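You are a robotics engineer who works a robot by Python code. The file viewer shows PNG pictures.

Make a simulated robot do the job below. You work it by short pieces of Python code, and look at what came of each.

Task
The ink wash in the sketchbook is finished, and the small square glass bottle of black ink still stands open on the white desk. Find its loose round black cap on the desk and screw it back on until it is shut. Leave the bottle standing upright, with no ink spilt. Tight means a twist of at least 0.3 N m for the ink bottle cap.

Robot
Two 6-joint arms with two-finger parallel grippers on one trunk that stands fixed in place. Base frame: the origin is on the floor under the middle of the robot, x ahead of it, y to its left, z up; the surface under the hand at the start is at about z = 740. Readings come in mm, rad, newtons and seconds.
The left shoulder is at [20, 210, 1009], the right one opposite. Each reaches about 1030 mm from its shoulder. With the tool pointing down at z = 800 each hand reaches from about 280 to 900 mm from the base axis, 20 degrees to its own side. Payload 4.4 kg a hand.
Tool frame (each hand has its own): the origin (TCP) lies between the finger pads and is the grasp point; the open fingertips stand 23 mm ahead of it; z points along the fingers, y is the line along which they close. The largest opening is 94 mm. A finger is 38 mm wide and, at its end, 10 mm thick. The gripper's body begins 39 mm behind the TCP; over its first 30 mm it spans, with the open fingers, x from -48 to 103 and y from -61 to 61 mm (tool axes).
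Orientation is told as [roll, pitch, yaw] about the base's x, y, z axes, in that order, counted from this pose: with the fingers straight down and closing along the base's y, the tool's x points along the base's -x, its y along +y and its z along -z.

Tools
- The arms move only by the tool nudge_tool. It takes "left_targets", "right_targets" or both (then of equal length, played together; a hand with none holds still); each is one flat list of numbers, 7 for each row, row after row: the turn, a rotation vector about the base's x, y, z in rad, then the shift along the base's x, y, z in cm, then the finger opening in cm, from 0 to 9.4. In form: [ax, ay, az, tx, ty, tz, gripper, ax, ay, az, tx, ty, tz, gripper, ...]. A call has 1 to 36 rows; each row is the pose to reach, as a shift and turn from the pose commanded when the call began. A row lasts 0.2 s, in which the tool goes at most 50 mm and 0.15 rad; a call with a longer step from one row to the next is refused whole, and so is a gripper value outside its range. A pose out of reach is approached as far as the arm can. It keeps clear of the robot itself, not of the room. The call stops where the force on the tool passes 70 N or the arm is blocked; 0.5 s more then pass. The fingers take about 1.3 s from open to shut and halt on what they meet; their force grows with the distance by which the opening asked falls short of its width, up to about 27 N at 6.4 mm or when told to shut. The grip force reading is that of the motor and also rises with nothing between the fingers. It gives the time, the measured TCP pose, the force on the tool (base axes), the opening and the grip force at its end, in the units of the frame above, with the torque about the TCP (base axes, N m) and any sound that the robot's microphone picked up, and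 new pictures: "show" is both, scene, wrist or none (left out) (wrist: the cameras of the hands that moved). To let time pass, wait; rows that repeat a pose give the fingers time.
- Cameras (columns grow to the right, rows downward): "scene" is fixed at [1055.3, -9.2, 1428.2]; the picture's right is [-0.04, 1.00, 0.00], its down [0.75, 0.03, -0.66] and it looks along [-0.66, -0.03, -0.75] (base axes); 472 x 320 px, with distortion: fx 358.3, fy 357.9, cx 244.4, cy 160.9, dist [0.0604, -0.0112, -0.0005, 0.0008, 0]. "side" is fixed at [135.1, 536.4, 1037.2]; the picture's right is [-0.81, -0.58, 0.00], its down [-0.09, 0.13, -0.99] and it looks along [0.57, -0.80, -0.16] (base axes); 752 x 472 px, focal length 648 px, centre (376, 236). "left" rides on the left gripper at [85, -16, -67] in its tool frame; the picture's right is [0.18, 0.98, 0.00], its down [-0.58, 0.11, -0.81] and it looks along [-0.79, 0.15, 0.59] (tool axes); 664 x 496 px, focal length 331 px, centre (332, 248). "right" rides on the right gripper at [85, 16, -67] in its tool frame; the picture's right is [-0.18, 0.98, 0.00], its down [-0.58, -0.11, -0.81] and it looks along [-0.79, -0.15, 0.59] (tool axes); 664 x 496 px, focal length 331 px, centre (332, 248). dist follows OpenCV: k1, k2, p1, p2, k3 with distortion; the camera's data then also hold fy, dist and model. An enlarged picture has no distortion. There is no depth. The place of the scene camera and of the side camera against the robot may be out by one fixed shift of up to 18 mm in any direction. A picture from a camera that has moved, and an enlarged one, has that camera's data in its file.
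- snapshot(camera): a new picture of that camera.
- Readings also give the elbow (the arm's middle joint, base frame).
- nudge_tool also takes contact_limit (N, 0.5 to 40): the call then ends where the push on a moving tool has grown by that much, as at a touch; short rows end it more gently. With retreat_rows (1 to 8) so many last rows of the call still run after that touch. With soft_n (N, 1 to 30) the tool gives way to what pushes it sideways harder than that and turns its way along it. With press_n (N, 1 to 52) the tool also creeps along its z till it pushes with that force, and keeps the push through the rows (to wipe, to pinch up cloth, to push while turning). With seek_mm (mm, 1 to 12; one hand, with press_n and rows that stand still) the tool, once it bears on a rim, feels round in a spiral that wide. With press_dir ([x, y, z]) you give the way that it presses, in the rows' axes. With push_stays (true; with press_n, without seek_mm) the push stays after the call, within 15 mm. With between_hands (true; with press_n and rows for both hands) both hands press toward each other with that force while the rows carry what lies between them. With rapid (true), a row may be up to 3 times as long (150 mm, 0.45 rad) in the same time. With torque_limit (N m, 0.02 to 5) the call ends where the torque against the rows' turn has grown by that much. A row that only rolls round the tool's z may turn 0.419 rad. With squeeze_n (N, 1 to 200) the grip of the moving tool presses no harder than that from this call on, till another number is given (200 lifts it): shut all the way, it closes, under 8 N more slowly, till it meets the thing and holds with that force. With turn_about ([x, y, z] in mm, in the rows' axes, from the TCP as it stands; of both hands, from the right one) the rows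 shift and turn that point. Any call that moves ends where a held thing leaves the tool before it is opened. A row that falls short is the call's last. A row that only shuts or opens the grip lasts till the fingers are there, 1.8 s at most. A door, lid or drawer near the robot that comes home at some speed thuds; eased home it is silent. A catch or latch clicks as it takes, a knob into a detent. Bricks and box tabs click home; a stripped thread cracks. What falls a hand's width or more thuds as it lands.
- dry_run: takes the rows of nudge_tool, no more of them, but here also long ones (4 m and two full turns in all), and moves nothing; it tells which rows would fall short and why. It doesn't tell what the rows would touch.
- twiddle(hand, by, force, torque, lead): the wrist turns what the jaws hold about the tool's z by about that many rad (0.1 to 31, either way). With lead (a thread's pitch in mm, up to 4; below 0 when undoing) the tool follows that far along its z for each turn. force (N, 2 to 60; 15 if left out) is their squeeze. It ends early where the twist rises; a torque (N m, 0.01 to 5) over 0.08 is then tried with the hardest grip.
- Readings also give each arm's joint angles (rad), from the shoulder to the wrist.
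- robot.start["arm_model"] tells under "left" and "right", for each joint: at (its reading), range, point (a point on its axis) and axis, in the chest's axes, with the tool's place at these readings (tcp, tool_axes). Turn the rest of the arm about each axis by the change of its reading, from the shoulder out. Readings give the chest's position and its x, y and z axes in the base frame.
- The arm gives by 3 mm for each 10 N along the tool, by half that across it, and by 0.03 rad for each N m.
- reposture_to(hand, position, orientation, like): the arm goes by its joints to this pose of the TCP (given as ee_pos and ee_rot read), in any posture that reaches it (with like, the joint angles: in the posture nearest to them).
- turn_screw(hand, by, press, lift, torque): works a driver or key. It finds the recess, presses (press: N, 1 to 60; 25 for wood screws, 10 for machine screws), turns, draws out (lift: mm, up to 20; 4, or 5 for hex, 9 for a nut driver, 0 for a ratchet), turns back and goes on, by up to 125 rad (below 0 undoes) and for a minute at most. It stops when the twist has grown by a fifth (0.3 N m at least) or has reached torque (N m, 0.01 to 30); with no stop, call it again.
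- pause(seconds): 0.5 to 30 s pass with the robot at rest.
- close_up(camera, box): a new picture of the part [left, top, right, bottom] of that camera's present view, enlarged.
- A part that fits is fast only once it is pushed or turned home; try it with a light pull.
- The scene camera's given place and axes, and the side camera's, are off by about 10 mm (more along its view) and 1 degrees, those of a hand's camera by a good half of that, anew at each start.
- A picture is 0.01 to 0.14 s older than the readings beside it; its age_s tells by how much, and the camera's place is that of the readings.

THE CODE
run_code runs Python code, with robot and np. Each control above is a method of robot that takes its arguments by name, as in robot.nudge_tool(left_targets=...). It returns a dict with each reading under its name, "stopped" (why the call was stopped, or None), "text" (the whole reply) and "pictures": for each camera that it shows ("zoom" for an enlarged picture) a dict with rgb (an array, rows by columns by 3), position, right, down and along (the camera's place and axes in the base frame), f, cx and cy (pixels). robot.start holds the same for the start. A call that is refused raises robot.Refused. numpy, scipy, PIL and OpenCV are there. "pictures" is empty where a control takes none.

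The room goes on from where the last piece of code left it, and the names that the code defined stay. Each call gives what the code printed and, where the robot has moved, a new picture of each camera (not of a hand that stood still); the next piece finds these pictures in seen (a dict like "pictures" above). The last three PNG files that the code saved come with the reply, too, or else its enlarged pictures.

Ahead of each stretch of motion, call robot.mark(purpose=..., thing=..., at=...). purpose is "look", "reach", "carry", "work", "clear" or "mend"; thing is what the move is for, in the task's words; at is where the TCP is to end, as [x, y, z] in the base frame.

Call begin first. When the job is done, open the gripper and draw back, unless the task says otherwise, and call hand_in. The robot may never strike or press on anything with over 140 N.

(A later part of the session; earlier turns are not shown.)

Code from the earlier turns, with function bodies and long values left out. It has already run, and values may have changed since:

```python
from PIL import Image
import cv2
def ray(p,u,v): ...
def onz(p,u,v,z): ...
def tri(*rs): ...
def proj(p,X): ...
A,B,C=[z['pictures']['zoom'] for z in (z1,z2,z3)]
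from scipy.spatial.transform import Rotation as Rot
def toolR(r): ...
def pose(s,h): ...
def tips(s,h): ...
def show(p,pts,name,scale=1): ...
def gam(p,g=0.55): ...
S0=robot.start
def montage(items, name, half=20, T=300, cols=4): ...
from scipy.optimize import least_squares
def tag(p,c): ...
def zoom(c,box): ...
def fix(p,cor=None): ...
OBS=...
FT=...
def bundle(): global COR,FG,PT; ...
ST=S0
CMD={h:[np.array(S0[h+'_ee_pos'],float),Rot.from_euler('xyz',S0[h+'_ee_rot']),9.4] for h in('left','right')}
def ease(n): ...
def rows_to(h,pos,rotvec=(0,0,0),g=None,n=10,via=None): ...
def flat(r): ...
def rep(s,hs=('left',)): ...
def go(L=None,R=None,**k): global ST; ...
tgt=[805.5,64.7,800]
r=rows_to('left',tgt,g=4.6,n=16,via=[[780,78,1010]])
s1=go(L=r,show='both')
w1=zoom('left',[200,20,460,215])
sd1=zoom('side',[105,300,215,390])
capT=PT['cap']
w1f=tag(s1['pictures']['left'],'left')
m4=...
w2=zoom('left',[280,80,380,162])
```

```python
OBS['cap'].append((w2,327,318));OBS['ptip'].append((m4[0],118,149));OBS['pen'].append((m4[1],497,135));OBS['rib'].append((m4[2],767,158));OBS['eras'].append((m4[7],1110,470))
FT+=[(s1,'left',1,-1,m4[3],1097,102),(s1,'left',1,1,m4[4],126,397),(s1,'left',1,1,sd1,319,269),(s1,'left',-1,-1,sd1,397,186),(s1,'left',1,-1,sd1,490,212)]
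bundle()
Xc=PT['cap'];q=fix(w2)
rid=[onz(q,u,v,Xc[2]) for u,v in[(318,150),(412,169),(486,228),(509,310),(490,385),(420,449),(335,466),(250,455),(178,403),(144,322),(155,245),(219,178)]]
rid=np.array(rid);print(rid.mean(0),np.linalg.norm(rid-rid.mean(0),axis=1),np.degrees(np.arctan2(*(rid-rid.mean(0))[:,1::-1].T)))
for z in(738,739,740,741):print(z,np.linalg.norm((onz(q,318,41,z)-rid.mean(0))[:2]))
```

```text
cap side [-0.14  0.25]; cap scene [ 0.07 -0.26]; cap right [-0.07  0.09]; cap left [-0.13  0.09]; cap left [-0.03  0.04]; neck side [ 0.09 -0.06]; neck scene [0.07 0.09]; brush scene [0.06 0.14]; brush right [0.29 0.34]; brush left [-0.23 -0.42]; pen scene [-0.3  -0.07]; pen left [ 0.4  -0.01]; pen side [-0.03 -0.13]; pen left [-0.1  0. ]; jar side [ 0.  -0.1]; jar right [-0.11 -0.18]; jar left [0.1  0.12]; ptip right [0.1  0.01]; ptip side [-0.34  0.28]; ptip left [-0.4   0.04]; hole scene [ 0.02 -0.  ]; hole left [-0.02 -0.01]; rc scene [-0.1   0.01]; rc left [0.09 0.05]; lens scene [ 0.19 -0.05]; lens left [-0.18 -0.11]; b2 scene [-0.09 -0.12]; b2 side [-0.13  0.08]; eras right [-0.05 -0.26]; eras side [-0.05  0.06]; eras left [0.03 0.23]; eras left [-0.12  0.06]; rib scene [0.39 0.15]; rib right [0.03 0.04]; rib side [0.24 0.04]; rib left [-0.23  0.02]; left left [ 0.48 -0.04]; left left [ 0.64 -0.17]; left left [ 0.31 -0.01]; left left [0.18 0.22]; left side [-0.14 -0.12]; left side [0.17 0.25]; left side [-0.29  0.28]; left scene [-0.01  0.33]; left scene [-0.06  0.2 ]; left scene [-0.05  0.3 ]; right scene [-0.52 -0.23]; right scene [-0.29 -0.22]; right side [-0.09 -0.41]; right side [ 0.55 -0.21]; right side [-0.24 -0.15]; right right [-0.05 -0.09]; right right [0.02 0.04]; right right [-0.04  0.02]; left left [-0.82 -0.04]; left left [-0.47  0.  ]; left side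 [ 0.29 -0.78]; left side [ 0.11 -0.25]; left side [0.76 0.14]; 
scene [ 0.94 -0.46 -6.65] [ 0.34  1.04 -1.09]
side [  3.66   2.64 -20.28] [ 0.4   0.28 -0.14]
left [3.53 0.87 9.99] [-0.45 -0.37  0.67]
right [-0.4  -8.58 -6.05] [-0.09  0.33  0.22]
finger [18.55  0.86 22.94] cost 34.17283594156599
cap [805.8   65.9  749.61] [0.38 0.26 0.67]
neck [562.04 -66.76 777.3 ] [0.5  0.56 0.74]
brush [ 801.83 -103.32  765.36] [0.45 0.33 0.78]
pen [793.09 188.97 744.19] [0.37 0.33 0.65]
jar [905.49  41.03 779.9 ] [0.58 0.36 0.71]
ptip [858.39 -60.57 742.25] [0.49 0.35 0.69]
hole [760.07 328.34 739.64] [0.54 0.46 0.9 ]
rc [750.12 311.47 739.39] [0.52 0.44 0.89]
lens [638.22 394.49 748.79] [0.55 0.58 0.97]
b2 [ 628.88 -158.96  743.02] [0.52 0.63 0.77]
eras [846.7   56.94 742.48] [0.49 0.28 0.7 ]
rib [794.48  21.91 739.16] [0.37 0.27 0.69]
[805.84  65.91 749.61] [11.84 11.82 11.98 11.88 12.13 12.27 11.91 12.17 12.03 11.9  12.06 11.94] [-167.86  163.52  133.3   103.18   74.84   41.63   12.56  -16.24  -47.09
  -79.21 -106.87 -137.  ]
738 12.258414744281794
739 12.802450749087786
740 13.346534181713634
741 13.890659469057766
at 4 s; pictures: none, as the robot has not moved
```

```python
def meas_to(h,pos): return CMD[h][0]+np.array(pos,float)-np.array(ST[h+'_ee_pos'])
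robot.mark(purpose='reach',thing='ink bottle cap',at=[805.8,65.5,764.7])
r=rows_to('left',meas_to('left',[805.8,65.5,764.7]),rotvec=(-0.003,0.004,-0.03),g=3.8,n=6,via=[meas_to('left',[805.8,65.5,780])])
last=r[-1].copy();last[6]=0
s2=go(L=np.vstack([r,last]),show='both')
w3=zoom('left',[250,110,410,240]); sd2=zoom('side',[120,335,200,390])
show(gam(fix(w3)),tips(s2,'left')+[PT['cap']],'a.png');show(gam(fix(sd2)),tips(s2,'left'),'b.png')
```

```text
time_s: 5.5
left_ee_pos: [806.7, 65.6, 765.9]
left_ee_rot: [-0.005, 0.0, -0.031]
left_wrist_force: [-0.6, -0.6, -0.6]
left_ft_torque: [-0.02, 0.02, -0.01]
left_finger_gap: 24.6
left_finger_force: 27.2
left_joint angles: [-0.223, 1.323, 0.0, 0.948, -0.405, 0.99, 0.435]
left_elbow: [473.1, 137.7, 1113.4]
right_ee_pos: [706.2, -226.4, 1063.1]
right_ee_rot: [-0.001, 0.0, 0.0]
right_wrist_force: [-0.9, 0.1, -0.5]
right_ft_torque: [0.0, 0.01, -0.01]
right_finger_gap: 94.0
right_finger_force: 0.1
right_joint angles: [-0.188, 0.681, 0.0, 1.377, -0.374, 1.178, 0.349]
right_elbow: [342.5, -267.3, 1347.0]
left joints allow a turn about the tool's z of: [3.316, -2.443]
chest position: [1.0, 0.0, 1007.7]
chest axes: [[1.0, 0.0, 0.0], [0.0, 1.0, 0.0], [0.0, 0.0, 1.0]]
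at 6 s; pictures: scene, left, side, a.png, b.png
```

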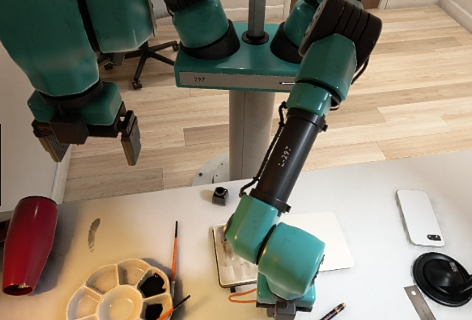

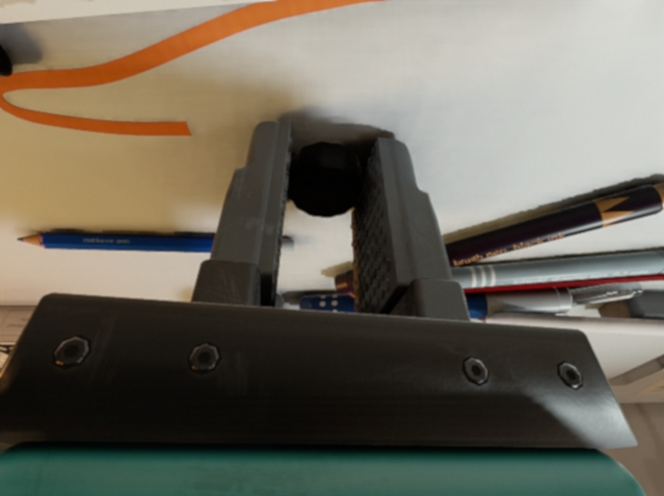

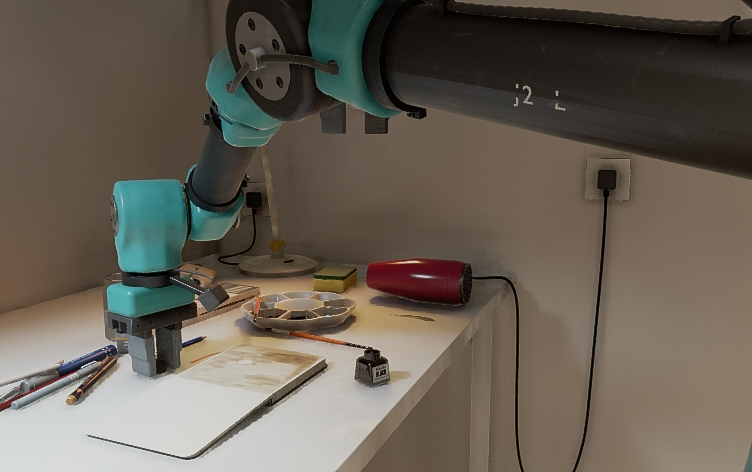

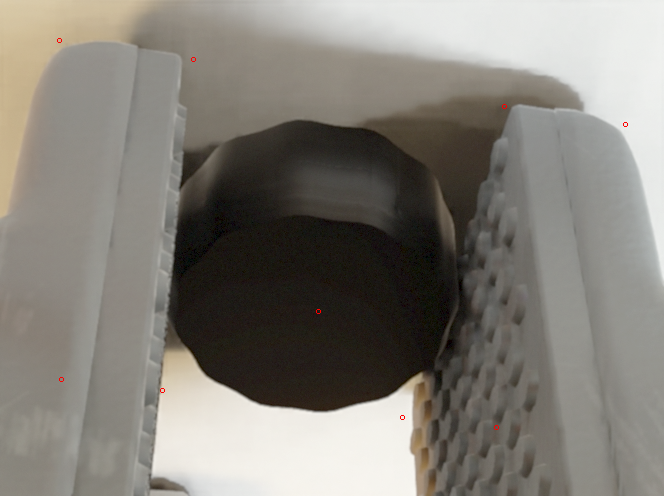

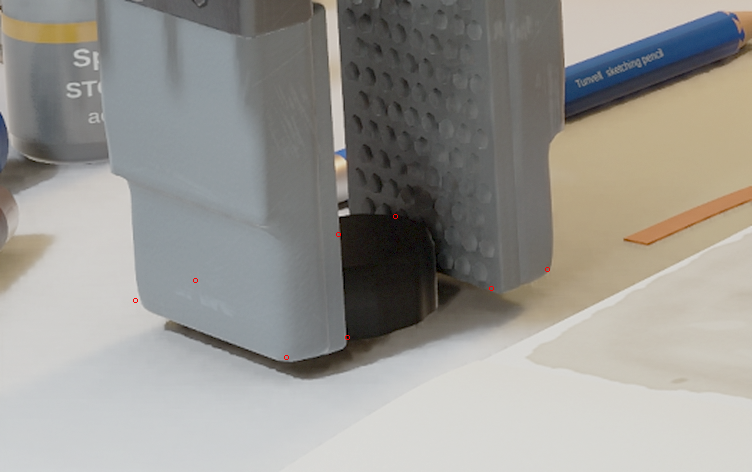

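```python
AM=robot.start['arm_model'];CH=np.array(S0['chest position'])
def fk(h,q,pts=False):
    m=AM[h];Rm=np.eye(3);t=np.zeros(3);P=[]
    for i in range(7):
        a=np.array(m['axis'][i]);p=np.array(m['point'][i]);P.append(Rm@p+t+CH)
        if np.linalg.norm(a)<.5: continue
        Ri=Rot.from_rotvec(a/np.linalg.norm(a)*(q[i]-m['at'][i])).as_matrix()
        t=t+Rm@(p-Ri@p);Rm=Rm@Ri
    T=Rm@np.array(m['tcp'])+t+CH;RR=Rm@np.array(m['tool_axes']).T
    return (T,RR,np.array(P)) if pts else (T,RR)
def ik(h,pos,RR,q0):
    idx=[0,1,3,4,5,6]
    def f(x):
        q=np.zeros(7);q[idx]=x;T,R_=fk(h,q);return np.r_[(T-pos)/200,Rot.from_matrix(R_@RR.T).as_rotvec()]
    o=least_squares(f,np.array(q0)[idx]);q=np.zeros(7);q[idx]=o.x;return q,o.cost
print(fk('left',s2['left_joint angles']))
q,c=ik('left',np.array([562,-67,800]),toolR([0,0,0]),s2['left_joint angles']);print(np.round(q,3).tolist(),c);print(fk('left',q,True)[2])
t,R_=pose(s2,'left');capTool=R_.T@(onz(fix(w3),313,319,749.6)-t);print(capTool)
print(CMD['left'][0],CMD['left'][1].as_euler('xyz'))
```

```text
(array([806.59,  65.86, 764.62]), array([[-1.  ,  0.03, -0.  ],
       [ 0.03,  1.  , -0.01],
       [ 0.  , -0.01, -1.  ]]))
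[-0.528, 1.012, 0.0, 1.87, -0.628, 0.528, 1.116] 1.0542286166086173e-29
[[  21.    148.4   840.  ]
 [  21.    209.6  1007.7 ]
 [ 123.75  178.89 1098.15]
 [ 382.24   84.81 1280.14]
 [ 442.78   15.96 1194.45]
 [ 562.01  -67.06  977.  ]
 [ 562.03  -67.07  907.  ]]
[-0.06 -0.01 16.3 ]
[806.6  66.6 765.1] [-0.01  0.   -0.03]
at 6 s; pictures: none, as the robot has not moved
```

```python
tgt=[562,-66.8,829]
robot.mark(purpose='carry',thing='ink bottle cap',at=tgt)
rv=(Rot.from_euler('xyz',[0,0,1.75])*CMD['left'][1].inv()).as_rotvec()
r=rows_to('left',tgt,rotvec=rv,n=20,via=[[806,66,870],[600,-46,870]])
s3=go(L=r,show='both')
w4=zoom('left',[250,70,410,230]); sd3=zoom('side',[325,300,420,395]); sc3=zoom('scene',[185,150,255,210])
for p,n in((w4,'a'),(sd3,'b'),(sc3,'c')): show(gam(fix(p)),tips(s3,'left')+[PT['neck']],n+'.png')
```

```text
time_s: 9.8
left_ee_pos: [561.1, -66.1, 829.7]
left_ee_rot: [-0.002, -0.004, 1.746]
left_wrist_force: [0.1, -0.3, 0.6]
left_ft_torque: [0.0, -0.04, -0.02]
left_finger_gap: 24.6
left_finger_force: 26.9
left_joint angles: [-0.545, 0.967, 0.0, 1.862, -0.574, 0.578, 2.819]
left_elbow: [369.0, 91.6, 1297.7]
right_ee_pos: [706.2, -226.4, 1063.1]
right_ee_rot: [-0.001, 0.0, 0.0]
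right_wrist_force: [-0.1, 0.5, -0.3]
right_ft_torque: [0.01, -0.01, 0.0]
right_finger_gap: 94.0
right_finger_force: 0.1
right_joint angles: [-0.188, 0.681, 0.0, 1.377, -0.374, 1.178, 0.349]
right_elbow: [342.5, -267.3, 1347.0]
left joints allow a turn about the tool's z of: [5.76, -0.175]
chest position: [1.0, 0.0, 1007.7]
chest axes: [[1.0, 0.0, 0.0], [0.0, 1.0, 0.0], [0.0, 0.0, 1.0]]
at 10 s; pictures: scene, left, side, a.png, b.png, c.png
```

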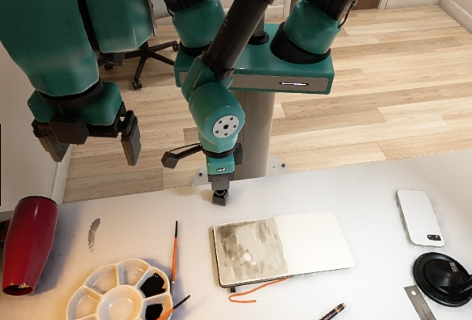

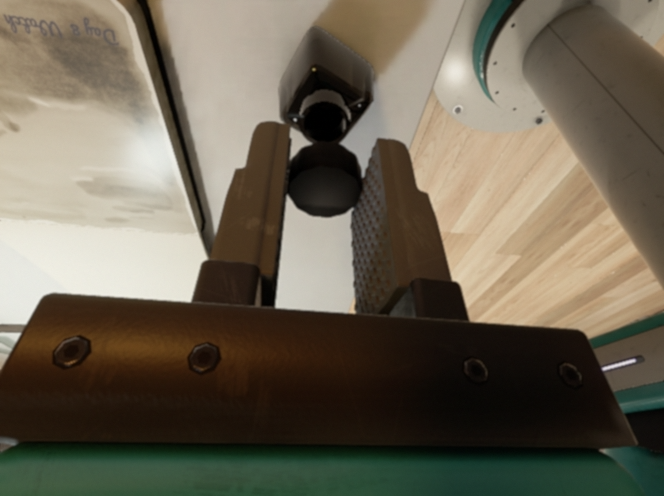

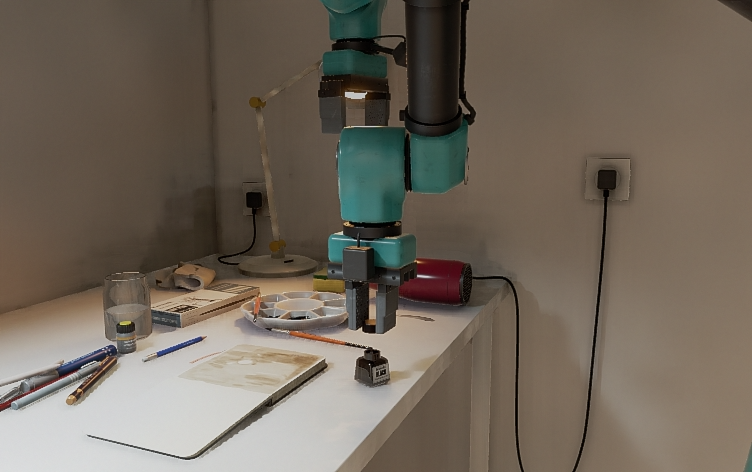

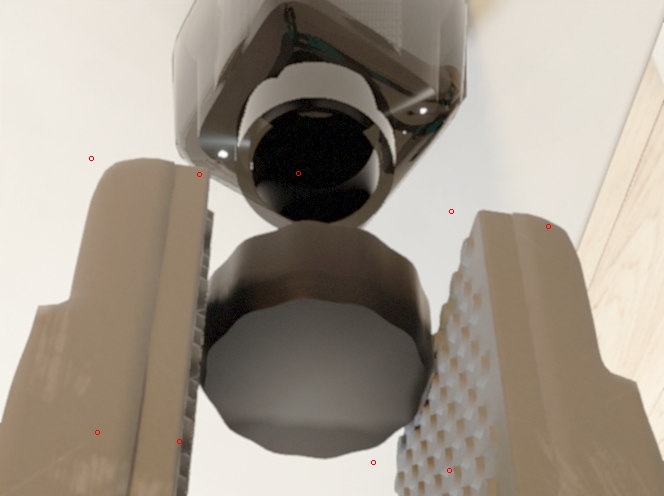

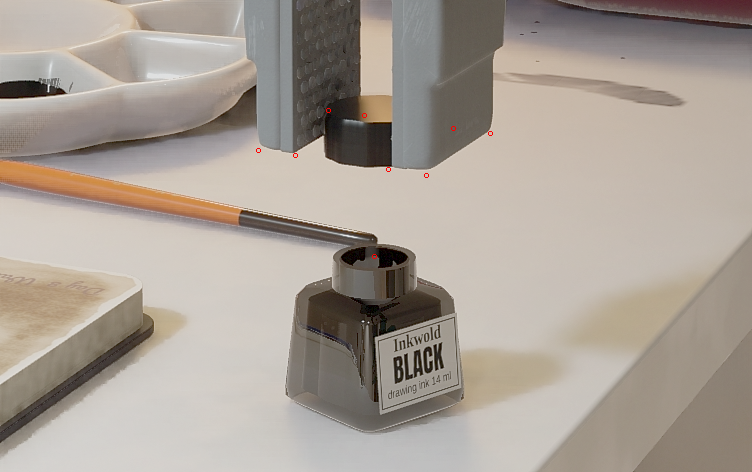

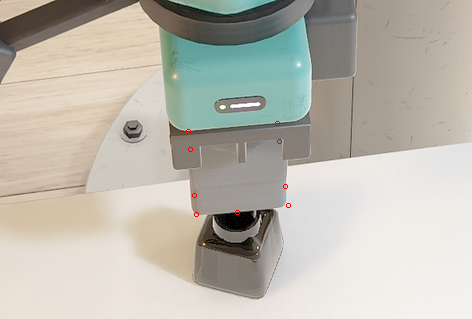

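```python
def camM(p): return np.array([p['right'],p['down'],p['along']]).T
q3=fix(w3);q4=fix(w4)
capC=camM(q3).T@(onz(q3,313,319,749.6)-q3['position']); upC=camM(q3).T@np.array([0,0,1.])
cap3=q4['position']+camM(q4)@capC; print('cap top',cap3,'axis',np.round(camM(q4)@upC,4).tolist())
print('cap from pic',onz(q4,317,383,cap3[2]))
nk=onz(q4,315,169,777.3);print('neck',nk,onz(q4,315,169,776.3))
print(tri(ray(q4,315,169),ray(fix(A),353,131),ray(fix(B),230,119)))
def circ(c,r,n=36): return [np.array(c)+r*np.array([np.cos(a),np.sin(a),0]) for a in np.arange(n)*2*np.pi/n]
w5=zoom('left',[290,88,365,148]); sd4=zoom('side',[345,310,400,365])
show(gam(fix(w5)),circ(nk,10.2)+circ(nk,8.2),'a.png')
show(gam(fix(sd4)),circ(nk,10.2,24)+circ(cap3,12,24)+circ(cap3-[0,0,10.6],12.6,24),'b.png',2)
```

```text
cap top [559.48 -67.18 813.97] axis [0.0057, -0.0023, 0.9999]
cap from pic [559.45 -67.23 813.97]
neck [560.27 -68.06 777.3 ] [560.06 -67.42 776.3 ]
(array([561.24, -67.07, 776.94]), [1.27, 1.04, 0.34])
at 10 s; pictures: a.png, b.png
```

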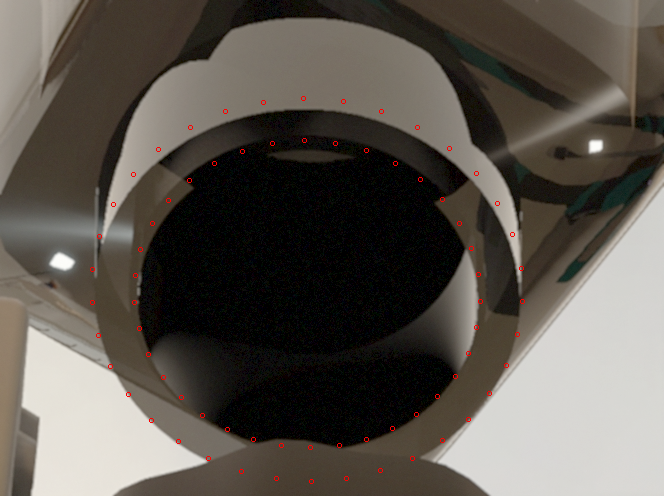

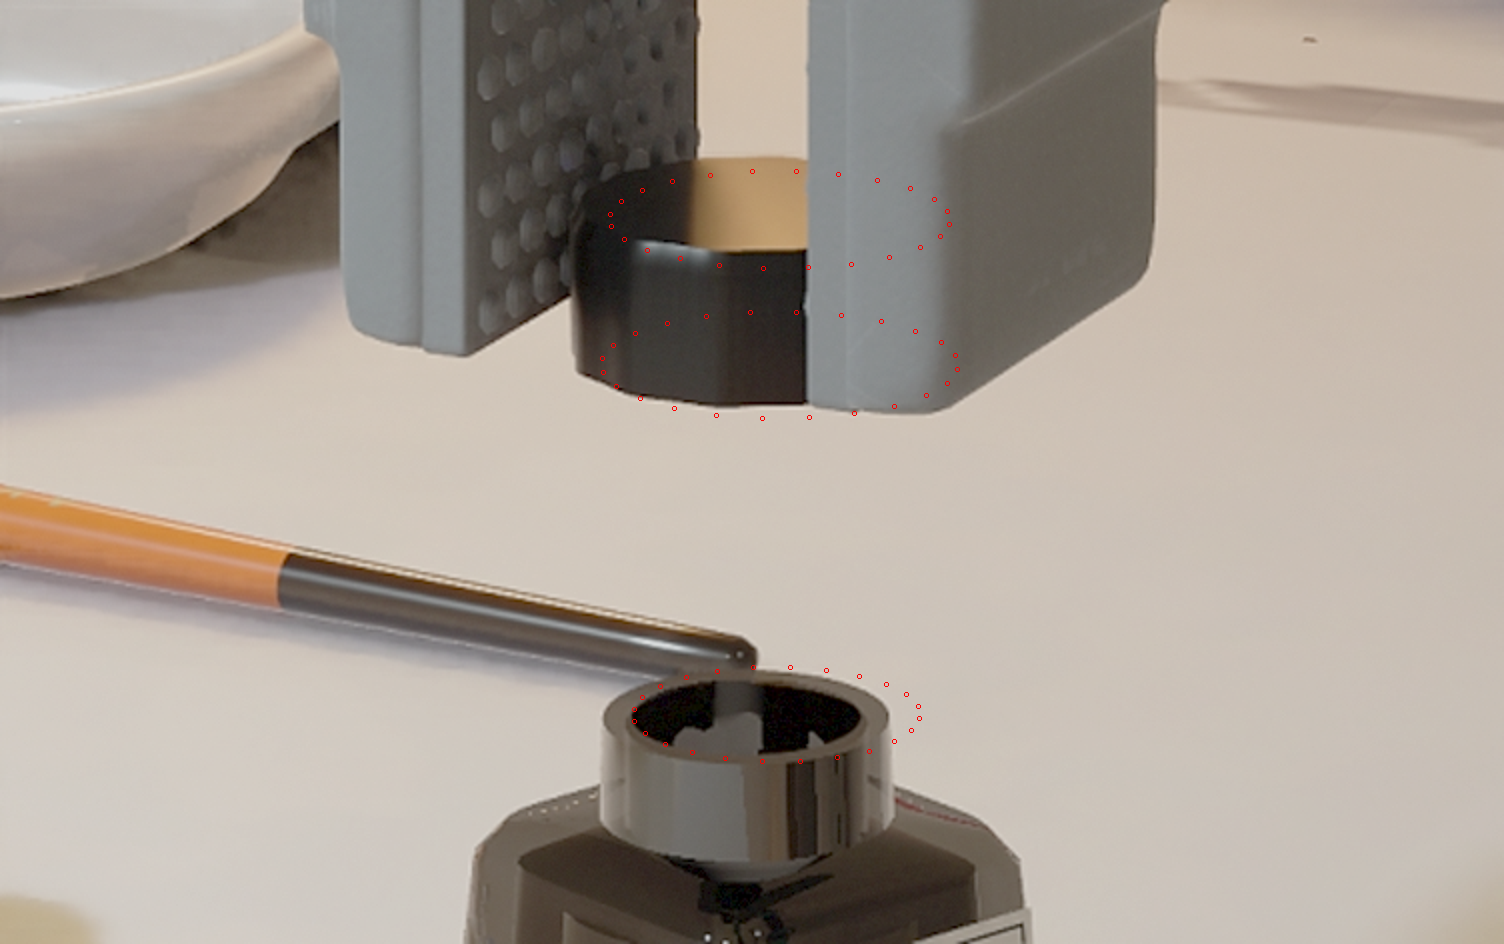

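```python
robot.mark(purpose='carry',thing='ink bottle cap',at=[561.7,-66.2,805])
r=rows_to('left',CMD['left'][0]+[0.5,-0.1,-24.5],n=5)
s4=go(L=r,show='both')
w6=zoom('left',[270,95,390,220]); sd5=zoom('side',[345,325,400,380]); sc5=zoom('scene',[196,170,246,212])
q6=fix(w6);cap4=q6['position']+camM(q6)@capC;print(cap4,np.round(camM(q6)@upC,4).tolist())
nk=np.array([560.0,-67.3,776.1])
show(gam(q6),circ(nk,10.2,24)+circ(cap4-[0,0,10.6],12.6,24),'a.png')
show(gam(fix(sd5)),circ(nk,10.2,24)+circ(cap4,12,24)+circ(cap4-[0,0,10.6],12.6,24),'b.png',2)
```

```text
time_s: 11.2
left_ee_pos: [562.6, -65.5, 805.2]
left_ee_rot: [-0.002, -0.004, 1.746]
left_wrist_force: [-0.6, 0.0, -0.2]
left_ft_torque: [0.01, 0.02, -0.01]
left_finger_gap: 24.6
left_finger_force: 27.2
left_joint angles: [-0.529, 1.005, 0.0, 1.869, -0.625, 0.536, 2.859]
left_elbow: [378.3, 85.1, 1283.2]
right_ee_pos: [706.2, -226.4, 1063.1]
right_ee_rot: [-0.001, 0.0, 0.0]
right_wrist_force: [0.5, 0.4, -0.5]
right_ft_torque: [0.0, 0.01, 0.01]
right_finger_gap: 94.0
right_finger_force: 0.1
right_joint angles: [-0.188, 0.681, 0.0, 1.377, -0.374, 1.178, 0.349]
right_elbow: [342.5, -267.3, 1347.0]
left joints allow a turn about the tool's z of: [5.76, -0.175]
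chest position: [1.0, 0.0, 1007.7]
chest axes: [[1.0, 0.0, 0.0], [0.0, 1.0, 0.0], [0.0, 0.0, 1.0]]
[560.34 -66.24 788.02] [0.0034, -0.0015, 1.0]
at 11 s; pictures: scene, left, side, a.png, b.png
```

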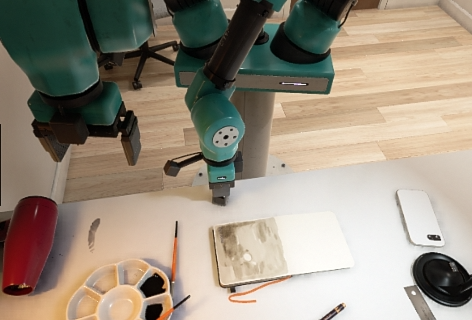

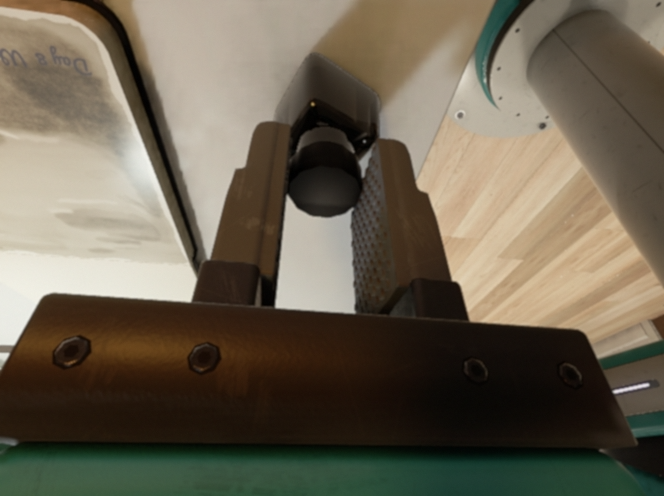

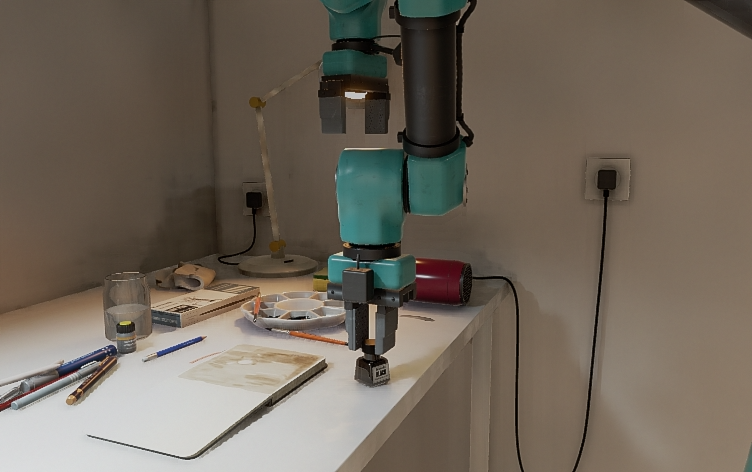

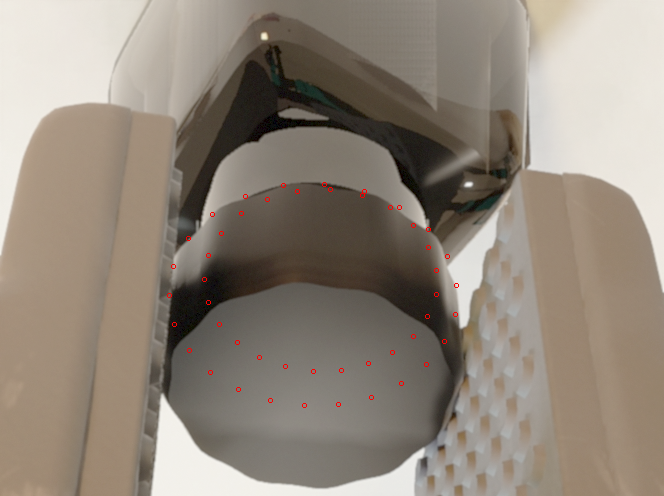

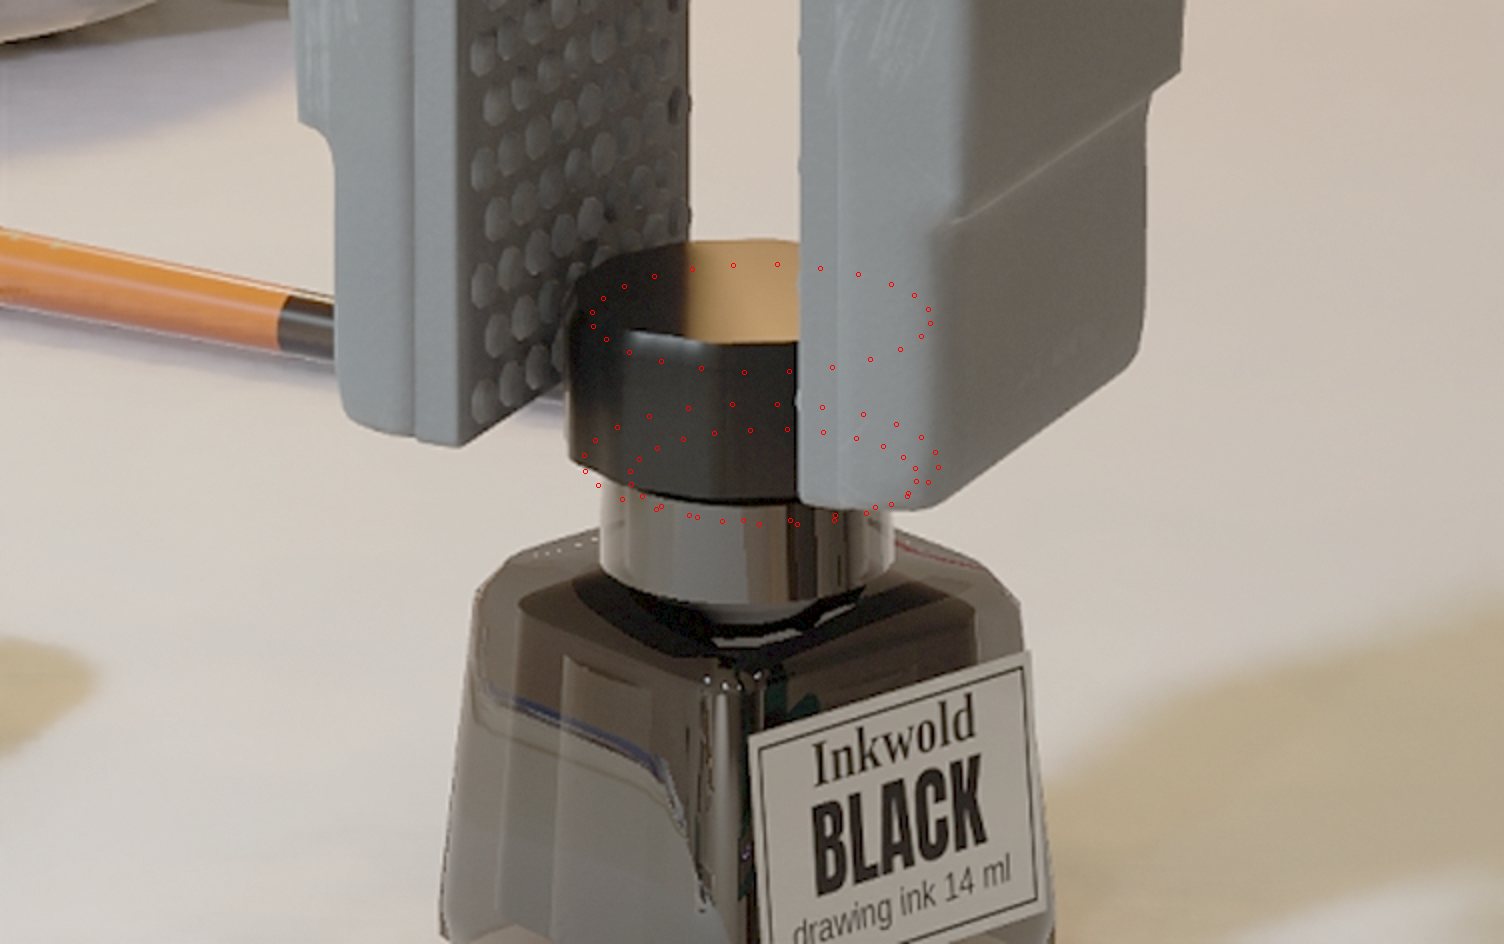

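```python
q5=fix(w5)
b3=onz(q5,305,17,768.4); print('neck foot near edge, earlier',b3-nk)
for gap in(1.3,2.0):
    zb=cap4[2]-10.6-gap-7.7
    b4=onz(q6,313,127,zb); print(gap,'neck - cap',(b4-(b3-nk)-cap4)[:2])
Image.fromarray(gam(sc5)['rgb']).resize((944,638)).save('a.png')
```

```text
neck foot near edge, earlier [ 3.37 -9.22 -7.7 ]
1.3 neck - cap [ 0.53 -1.77]
2.0 neck - cap [ 0.38 -1.32]
at 11 s; pictures: a.png
```

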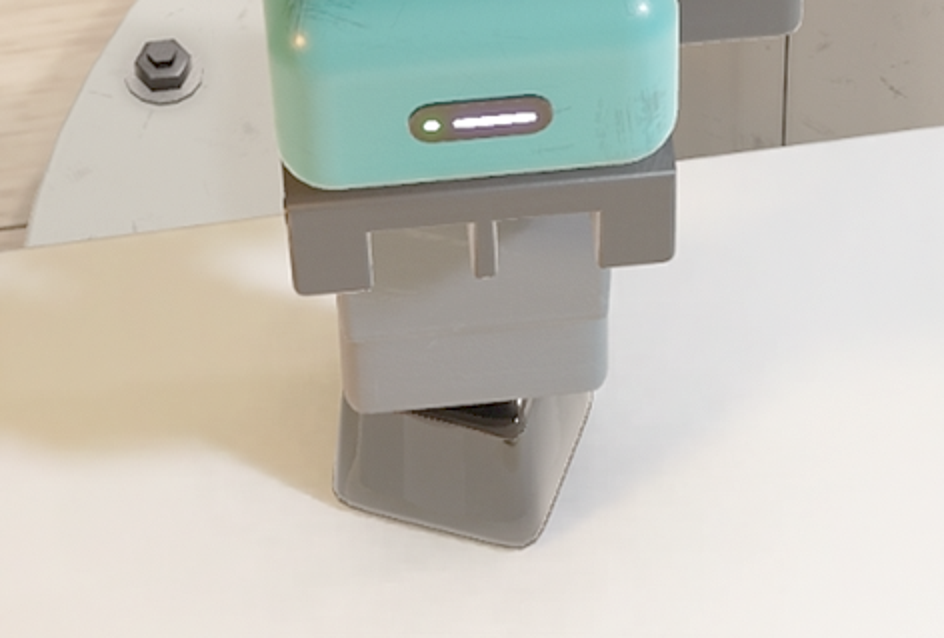

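```python
NK=tri(ray(fix(sd4),746.5/2,717/2),ray(fix(B),230,119));print(NK);NK=NK[0]
Rt=toolR([0,0,1.746]);qs=fix(sd5);qc=fix(sc5)
def f(T):
    r=[]
    r+=list((proj(qs,T+Rt@[-18.55,-13.1,23])*2-[460,447])/14)
    r+=list((proj(qs,T+Rt@[-18.55,13.1,23])*2-[799,503])/14)
    r+=list((proj(qc,T+Rt@[0,-22,22.5])*2-[477,403])/7*[1,.5])
    return r
o=least_squares(f,[562,-66,805]);print(o.x,o.fun,o.x-NK)
# cap against the pad corners in the hand camera
zt=cap4[2]-6.7
c1=onz(q6,177,115,zt);c2=onz(q6,524,171,zt);print(np.linalg.norm(c1-c2),Rt.T@((c1+c2)/2-cap4))
print(proj(qs,o.x+Rt@[0,0,16.3])*2)
```

```text
(array([561.92, -66.76, 777.2 ]), [0.12, 0.12])
[561.98 -66.3  804.83] [-0.04  0.09 -0.06 -0.03 -0.07 -0.2 ] [ 0.06  0.46 27.63]
26.31994099937658 [19.33  0.05  6.7 ]
[743.24 306.22]
at 11 s; pictures: none, as the robot has not moved
```

```python
robot.mark(purpose='carry',thing='ink bottle cap',at=[562.8,-66.8,799])
r=[[0,0,0,0.02,-0.13,-0.02,0]]+[[0,0,0,0.02,-0.13,-0.1*k,0] for k in range(1,11)]
s5=go(L=r,show='both',contact_limit=3)
def look(tagn=''):
    a=zoom('left',[250,40,410,220]); b=zoom('side',[335,325,410,392])
    Image.fromarray(gam(a)['rgb']).save('a.png');Image.fromarray(gam(b)['rgb']).resize((1504,944),Image.BICUBIC).save('b.png');return a,b
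w7,sd7=look()
```

```text
time_s: 12.8
left_ee_pos: [561.9, -67.9, 802.9]
left_ee_rot: [-0.002, -0.004, 1.746]
left_wrist_force: [0.1, 0.5, 0.5]
left_ft_torque: [-0.02, -0.02, 0.01]
left_finger_gap: 24.6
left_finger_force: 27.4
left_joint angles: [-0.531, 1.012, 0.0, 1.864, -0.625, 0.536, 2.861]
left_elbow: [379.0, 82.5, 1282.3]
right_ee_pos: [706.2, -226.4, 1063.1]
right_ee_rot: [-0.001, 0.0, 0.0]
right_wrist_force: [0.4, -0.2, -0.2]
right_ft_torque: [-0.01, -0.01, -0.01]
right_finger_gap: 94.0
right_finger_force: 0.0
right_joint angles: [-0.188, 0.681, 0.0, 1.377, -0.374, 1.178, 0.349]
right_elbow: [342.5, -267.3, 1347.0]
left joints allow a turn about the tool's z of: [5.76, -0.175]
chest position: [1.0, 0.0, 1007.7]
chest axes: [[1.0, 0.0, 0.0], [0.0, 1.0, 0.0], [0.0, 0.0, 1.0]]
stopped in row 6 (left hand): the force on the tool changed by as much as was asked; the commanded pose now lies on the row's line, as far along as the tool got
at 13 s; pictures: scene, side, a.png, b.png
```

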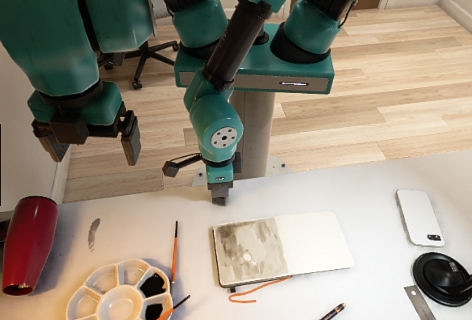

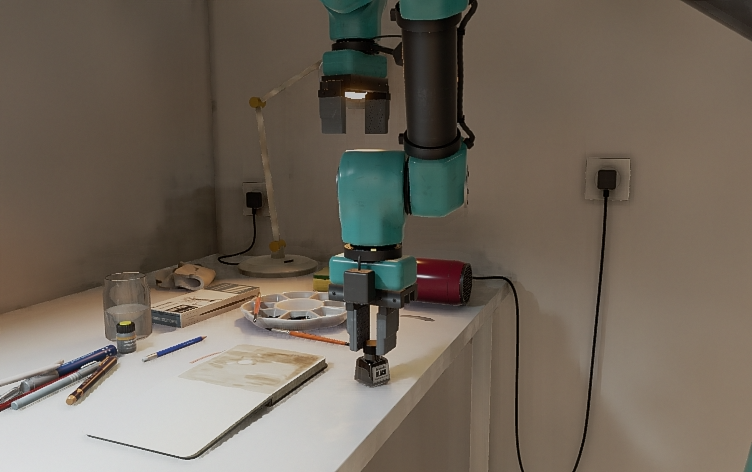

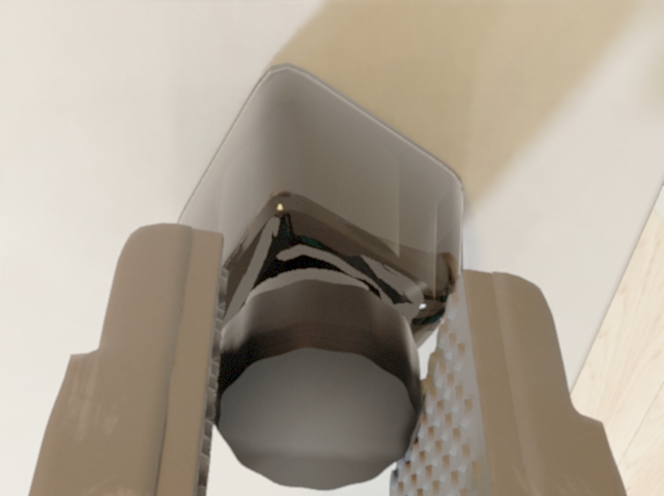

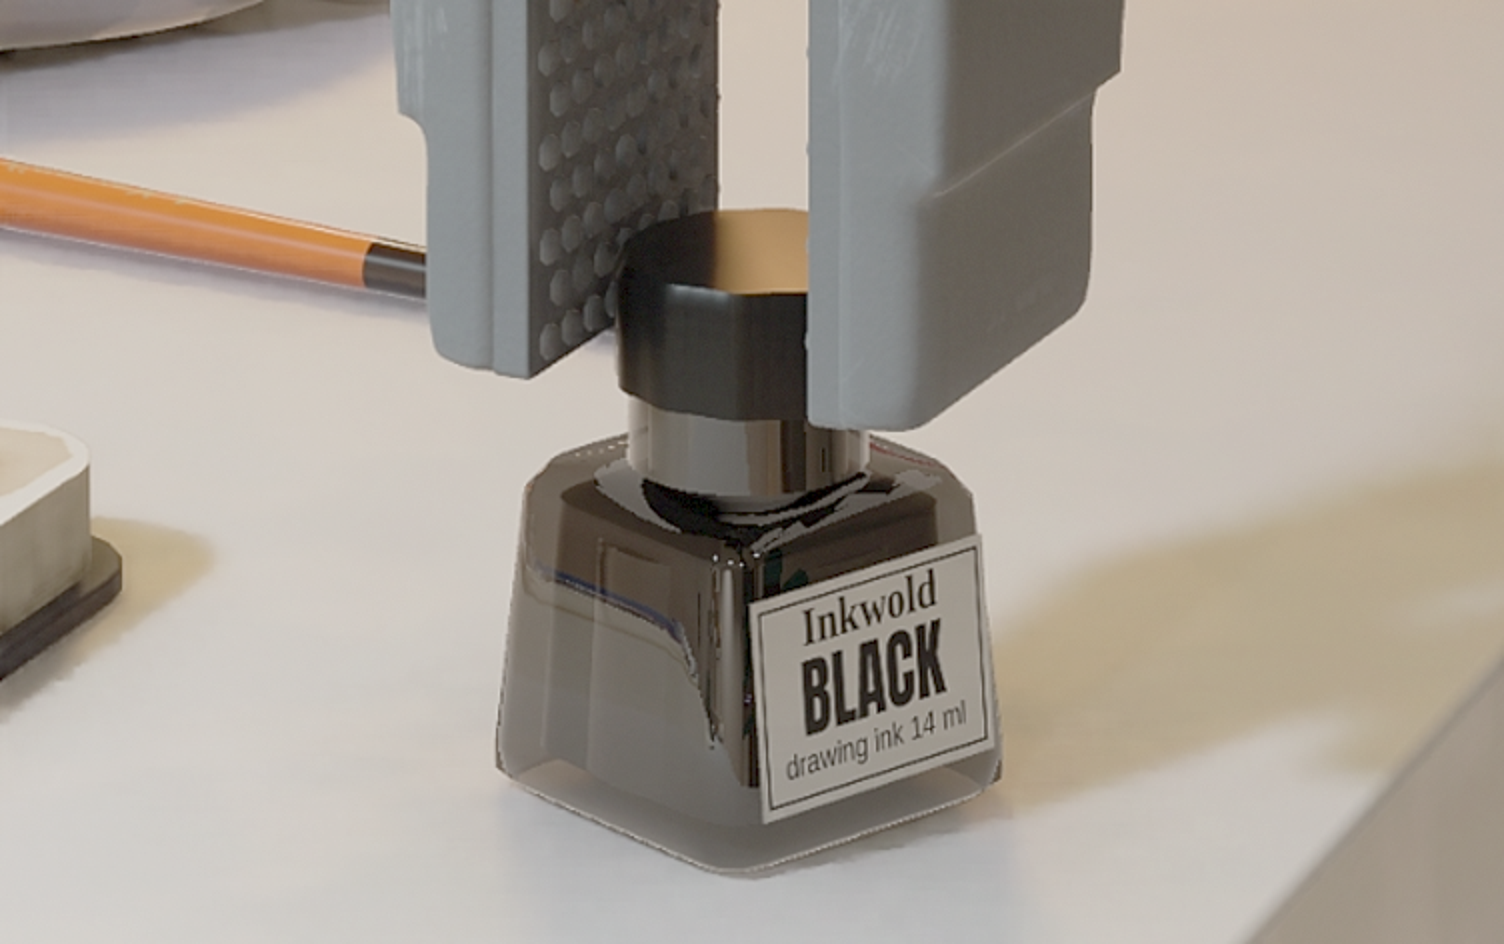

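```python
sd8=zoom('side',[345,325,400,380]); sc8=zoom('scene',[196,170,246,212]); w8=zoom('left',[270,95,390,220])
def shift(p,q,box):
    a=cv2.cvtColor(p['rgb'],cv2.COLOR_RGB2GRAY).astype(np.float32);b=cv2.cvtColor(q['rgb'],cv2.COLOR_RGB2GRAY).astype(np.float32)
    l,t,r,bt=box;m=cv2.matchTemplate(b,a[t:bt,l:r],cv2.TM_CCOEFF_NORMED);_,mx,_,(x,y)=cv2.minMaxLoc(m)
    def sp(a,b,c): return .5*(a-c)/(a-2*b+c)
    return np.array([x+sp(*m[y,x-1:x+2])-l,y+sp(*m[y-1:y+2,x])-t]),mx
d1=shift(sd5,sd8,[160,60,280,230]);d2=shift(sc5,sc8,[135,60,345,190]);print(d1,d2)
print('bottle',shift(sd5,sd8,[380,350,510,440]),shift(sc5,sc8,[155,225,290,285]))
T4=o.x
def f2(d): return np.r_[(proj(qs,T4+d)-proj(qs,T4)-d1[0])/7,(proj(qc,T4+d)-proj(qc,T4)-d2[0])/3.5]
o2=least_squares(f2,[0,0,0]);print(o2.x,o2.fun,'hand-neck',T4+o2.x-NK,'cap-neck',T4+o2.x+Rt@[-.8,0,26.9]-NK)
Image.fromarray(gam(w8)['rgb']).save('a.png');Image.fromarray(gam(sd8)['rgb']).resize((1504,944),Image.BICUBIC).save('b.png')
```

```text
(array([10.57,  6.79], dtype=float32), 0.9836700558662415) (array([-10.43,   4.81], dtype=float32), 0.982848584651947)
bottle (array([-0.06, -0.02], dtype=float32), 0.9984726309776306) (array([-0.03,  0.04], dtype=float32), 0.9992710947990417)
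[ 0.44 -3.12 -1.88] [-0.05  0.03 -0.03 -0.05] hand-neck [ 0.5  -2.66 25.75] cap-neck [ 0.36 -1.87 -1.15]
at 13 s; pictures: a.png, b.png
```

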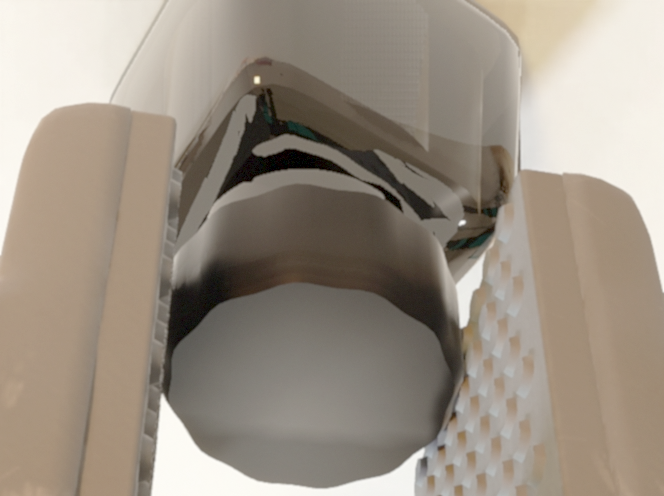

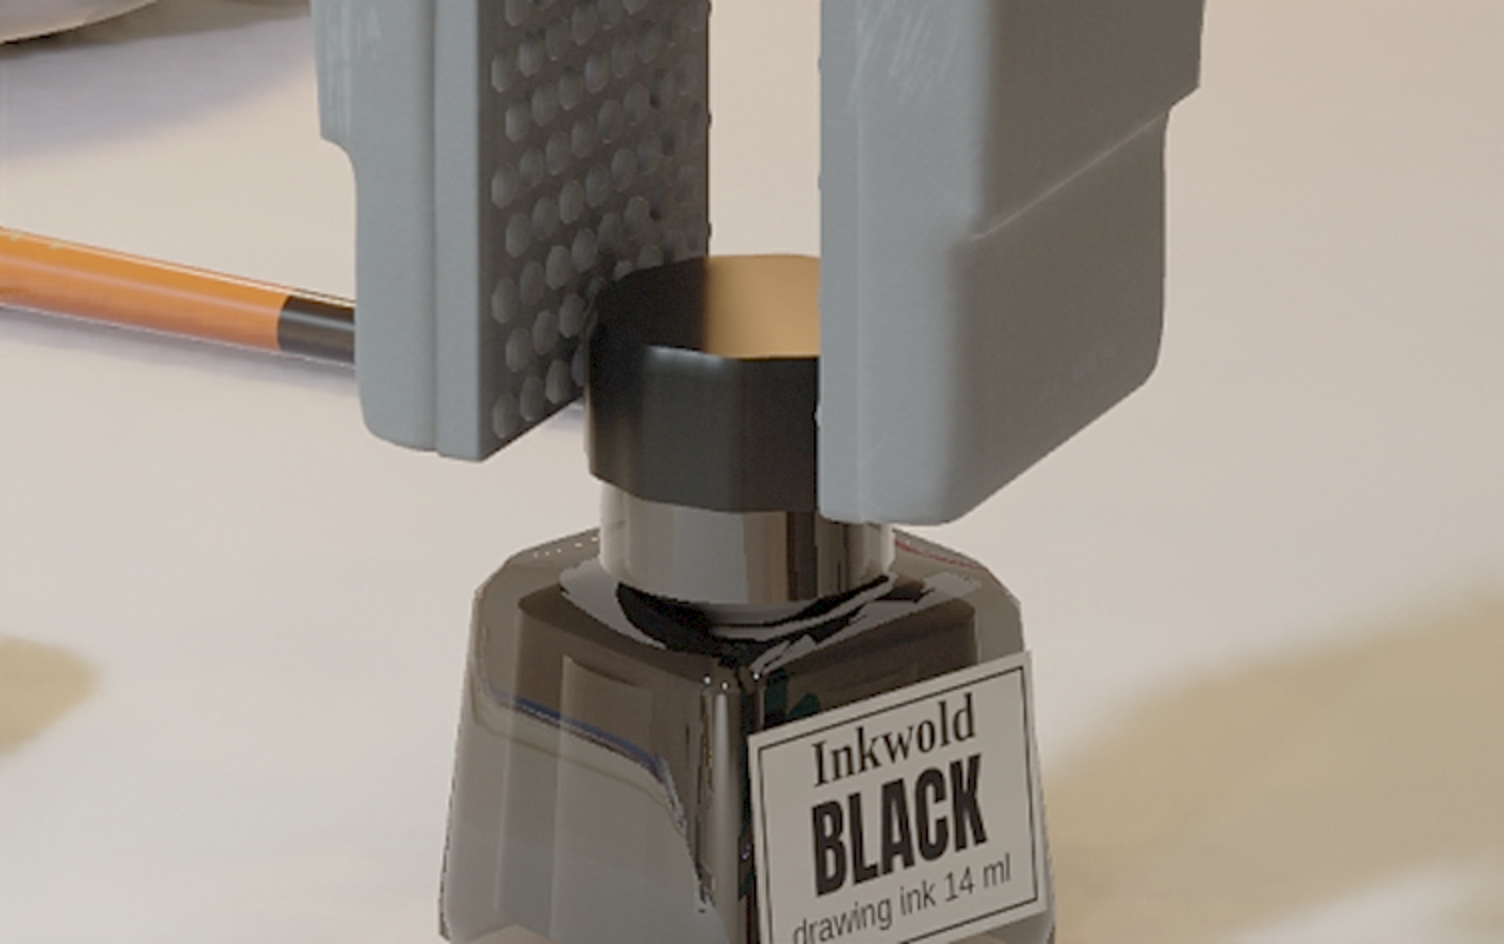

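```python
def offs():
    a=zoom('side',[345,325,400,380]); b=zoom('scene',[196,170,246,212])
    d1=shift(sd5,a,[160,60,280,230]);d2=shift(sc5,b,[135,60,345,190])
    f2=lambda d: np.r_[(proj(qs,T4+d)-proj(qs,T4)-d1[0])/7,(proj(qc,T4+d)-proj(qc,T4)-d2[0])/3.5]
    o2=least_squares(f2,[0,0,0]);e=T4+o2.x+Rt@[-.8,0,26.9]-NK
    print('cap-neck',e,'fit',o2.fun,'bottle px',shift(sd5,a,[380,350,510,440]),shift(sc5,b,[155,235,290,285]))
    Image.fromarray(gam(a)['rgb']).save('b.png');return e
robot.mark(purpose='carry',thing='ink bottle cap',at=[561.8,-66.4,803])
s6=go(L=[[0,0,0,-0.01,0.06,0.03,0],[0,0,0,-0.02,0.12,0.03,0]])
e=offs()
```

```text
time_s: 13.4
left_ee_pos: [562.5, -67.1, 802.5]
left_ee_rot: [-0.002, -0.004, 1.746]
left_wrist_force: [0.7, -0.3, 0.2]
left_ft_torque: [0.0, -0.01, 0.01]
left_finger_gap: 24.6
left_finger_force: 26.9
left_joint angles: [-0.529, 1.011, 0.0, 1.866, -0.627, 0.536, 2.861]
left_elbow: [381.2, 84.8, 1282.9]
right_ee_pos: [706.2, -226.3, 1063.1]
right_ee_rot: [-0.001, 0.0, 0.0]
right_wrist_force: [0.7, -0.2, -0.1]
right_ft_torque: [-0.01, 0.04, 0.0]
right_finger_gap: 94.0
right_finger_force: 0.1
right_joint angles: [-0.188, 0.681, 0.0, 1.377, -0.374, 1.178, 0.349]
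right_elbow: [342.5, -267.3, 1347.0]
left joints allow a turn about the tool's z of: [5.76, -0.175]
chest position: [1.0, 0.0, 1007.7]
chest axes: [[1.0, 0.0, 0.0], [0.0, 1.0, 0.0], [0.0, 0.0, 1.0]]
cap-neck [ 0.25 -1.04 -1.12] fit [-0.09  0.05 -0.06 -0.09] bottle px (array([-0.06, -0.01], dtype=float32), 0.9984260201454163) (array([-0.02,  0.04], dtype=float32), 0.9994282722473145)
at 13 s; pictures: scene, side, b.png
```

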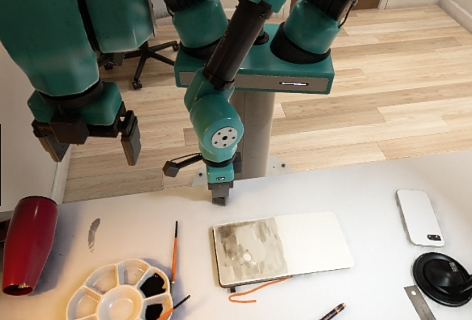

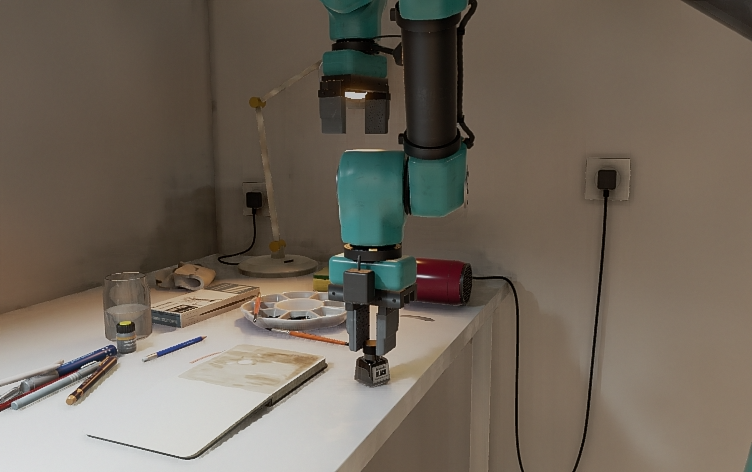

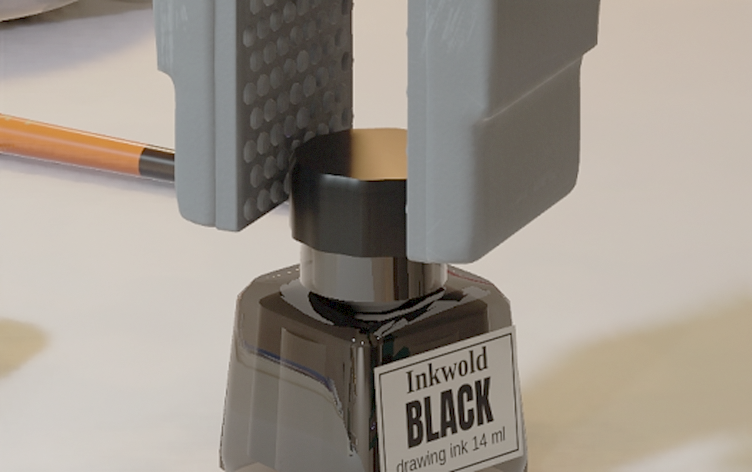

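```python
robot.mark(purpose='carry',thing='ink bottle cap',at=[562.3,-66.3,799])
r=[[0,0,0,-0.015,0.08,0.0,0]]+[[0,0,0,-0.015,0.08,-0.1*k,0] for k in range(1,9)]
s7=go(L=r,contact_limit=4)
e=offs()
```

```text
time_s: 15.4
left_ee_pos: [561.9, -65.5, 799.1]
left_ee_rot: [-0.002, -0.004, 1.746]
left_wrist_force: [-0.2, 0.3, -0.3]
left_ft_torque: [-0.03, -0.03, 0.02]
left_finger_gap: 24.6
left_finger_force: 26.7
left_joint angles: [-0.525, 1.014, 0.0, 1.869, -0.635, 0.529, 2.868]
left_elbow: [381.3, 84.7, 1279.3]
right_ee_pos: [706.2, -226.4, 1063.1]
right_ee_rot: [-0.001, 0.0, 0.0]
right_wrist_force: [1.1, 0.6, -0.4]
right_ft_torque: [-0.01, 0.01, -0.02]
right_finger_gap: 94.0
right_finger_force: 0.0
right_joint angles: [-0.188, 0.681, 0.0, 1.377, -0.374, 1.178, 0.349]
right_elbow: [342.5, -267.3, 1347.0]
left joints allow a turn about the tool's z of: [5.76, -0.175]
chest position: [1.0, 0.0, 1007.7]
chest axes: [[1.0, 0.0, 0.0], [0.0, 1.0, 0.0], [0.0, 0.0, 1.0]]
stopped in row 7 (left hand): the force on the tool changed by as much as was asked; the commanded pose now lies on the row's line, as far along as the tool got
cap-neck [ 0.32  0.4  -4.72] fit [-0.15  0.09 -0.11 -0.15] bottle px (array([-0.4 ,  0.83], dtype=float32), 0.9650241136550903) (array([ 1.99, -0.94], dtype=float32), 0.9975613951683044)
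at 15 s; pictures: scene, left, side, b.png
```

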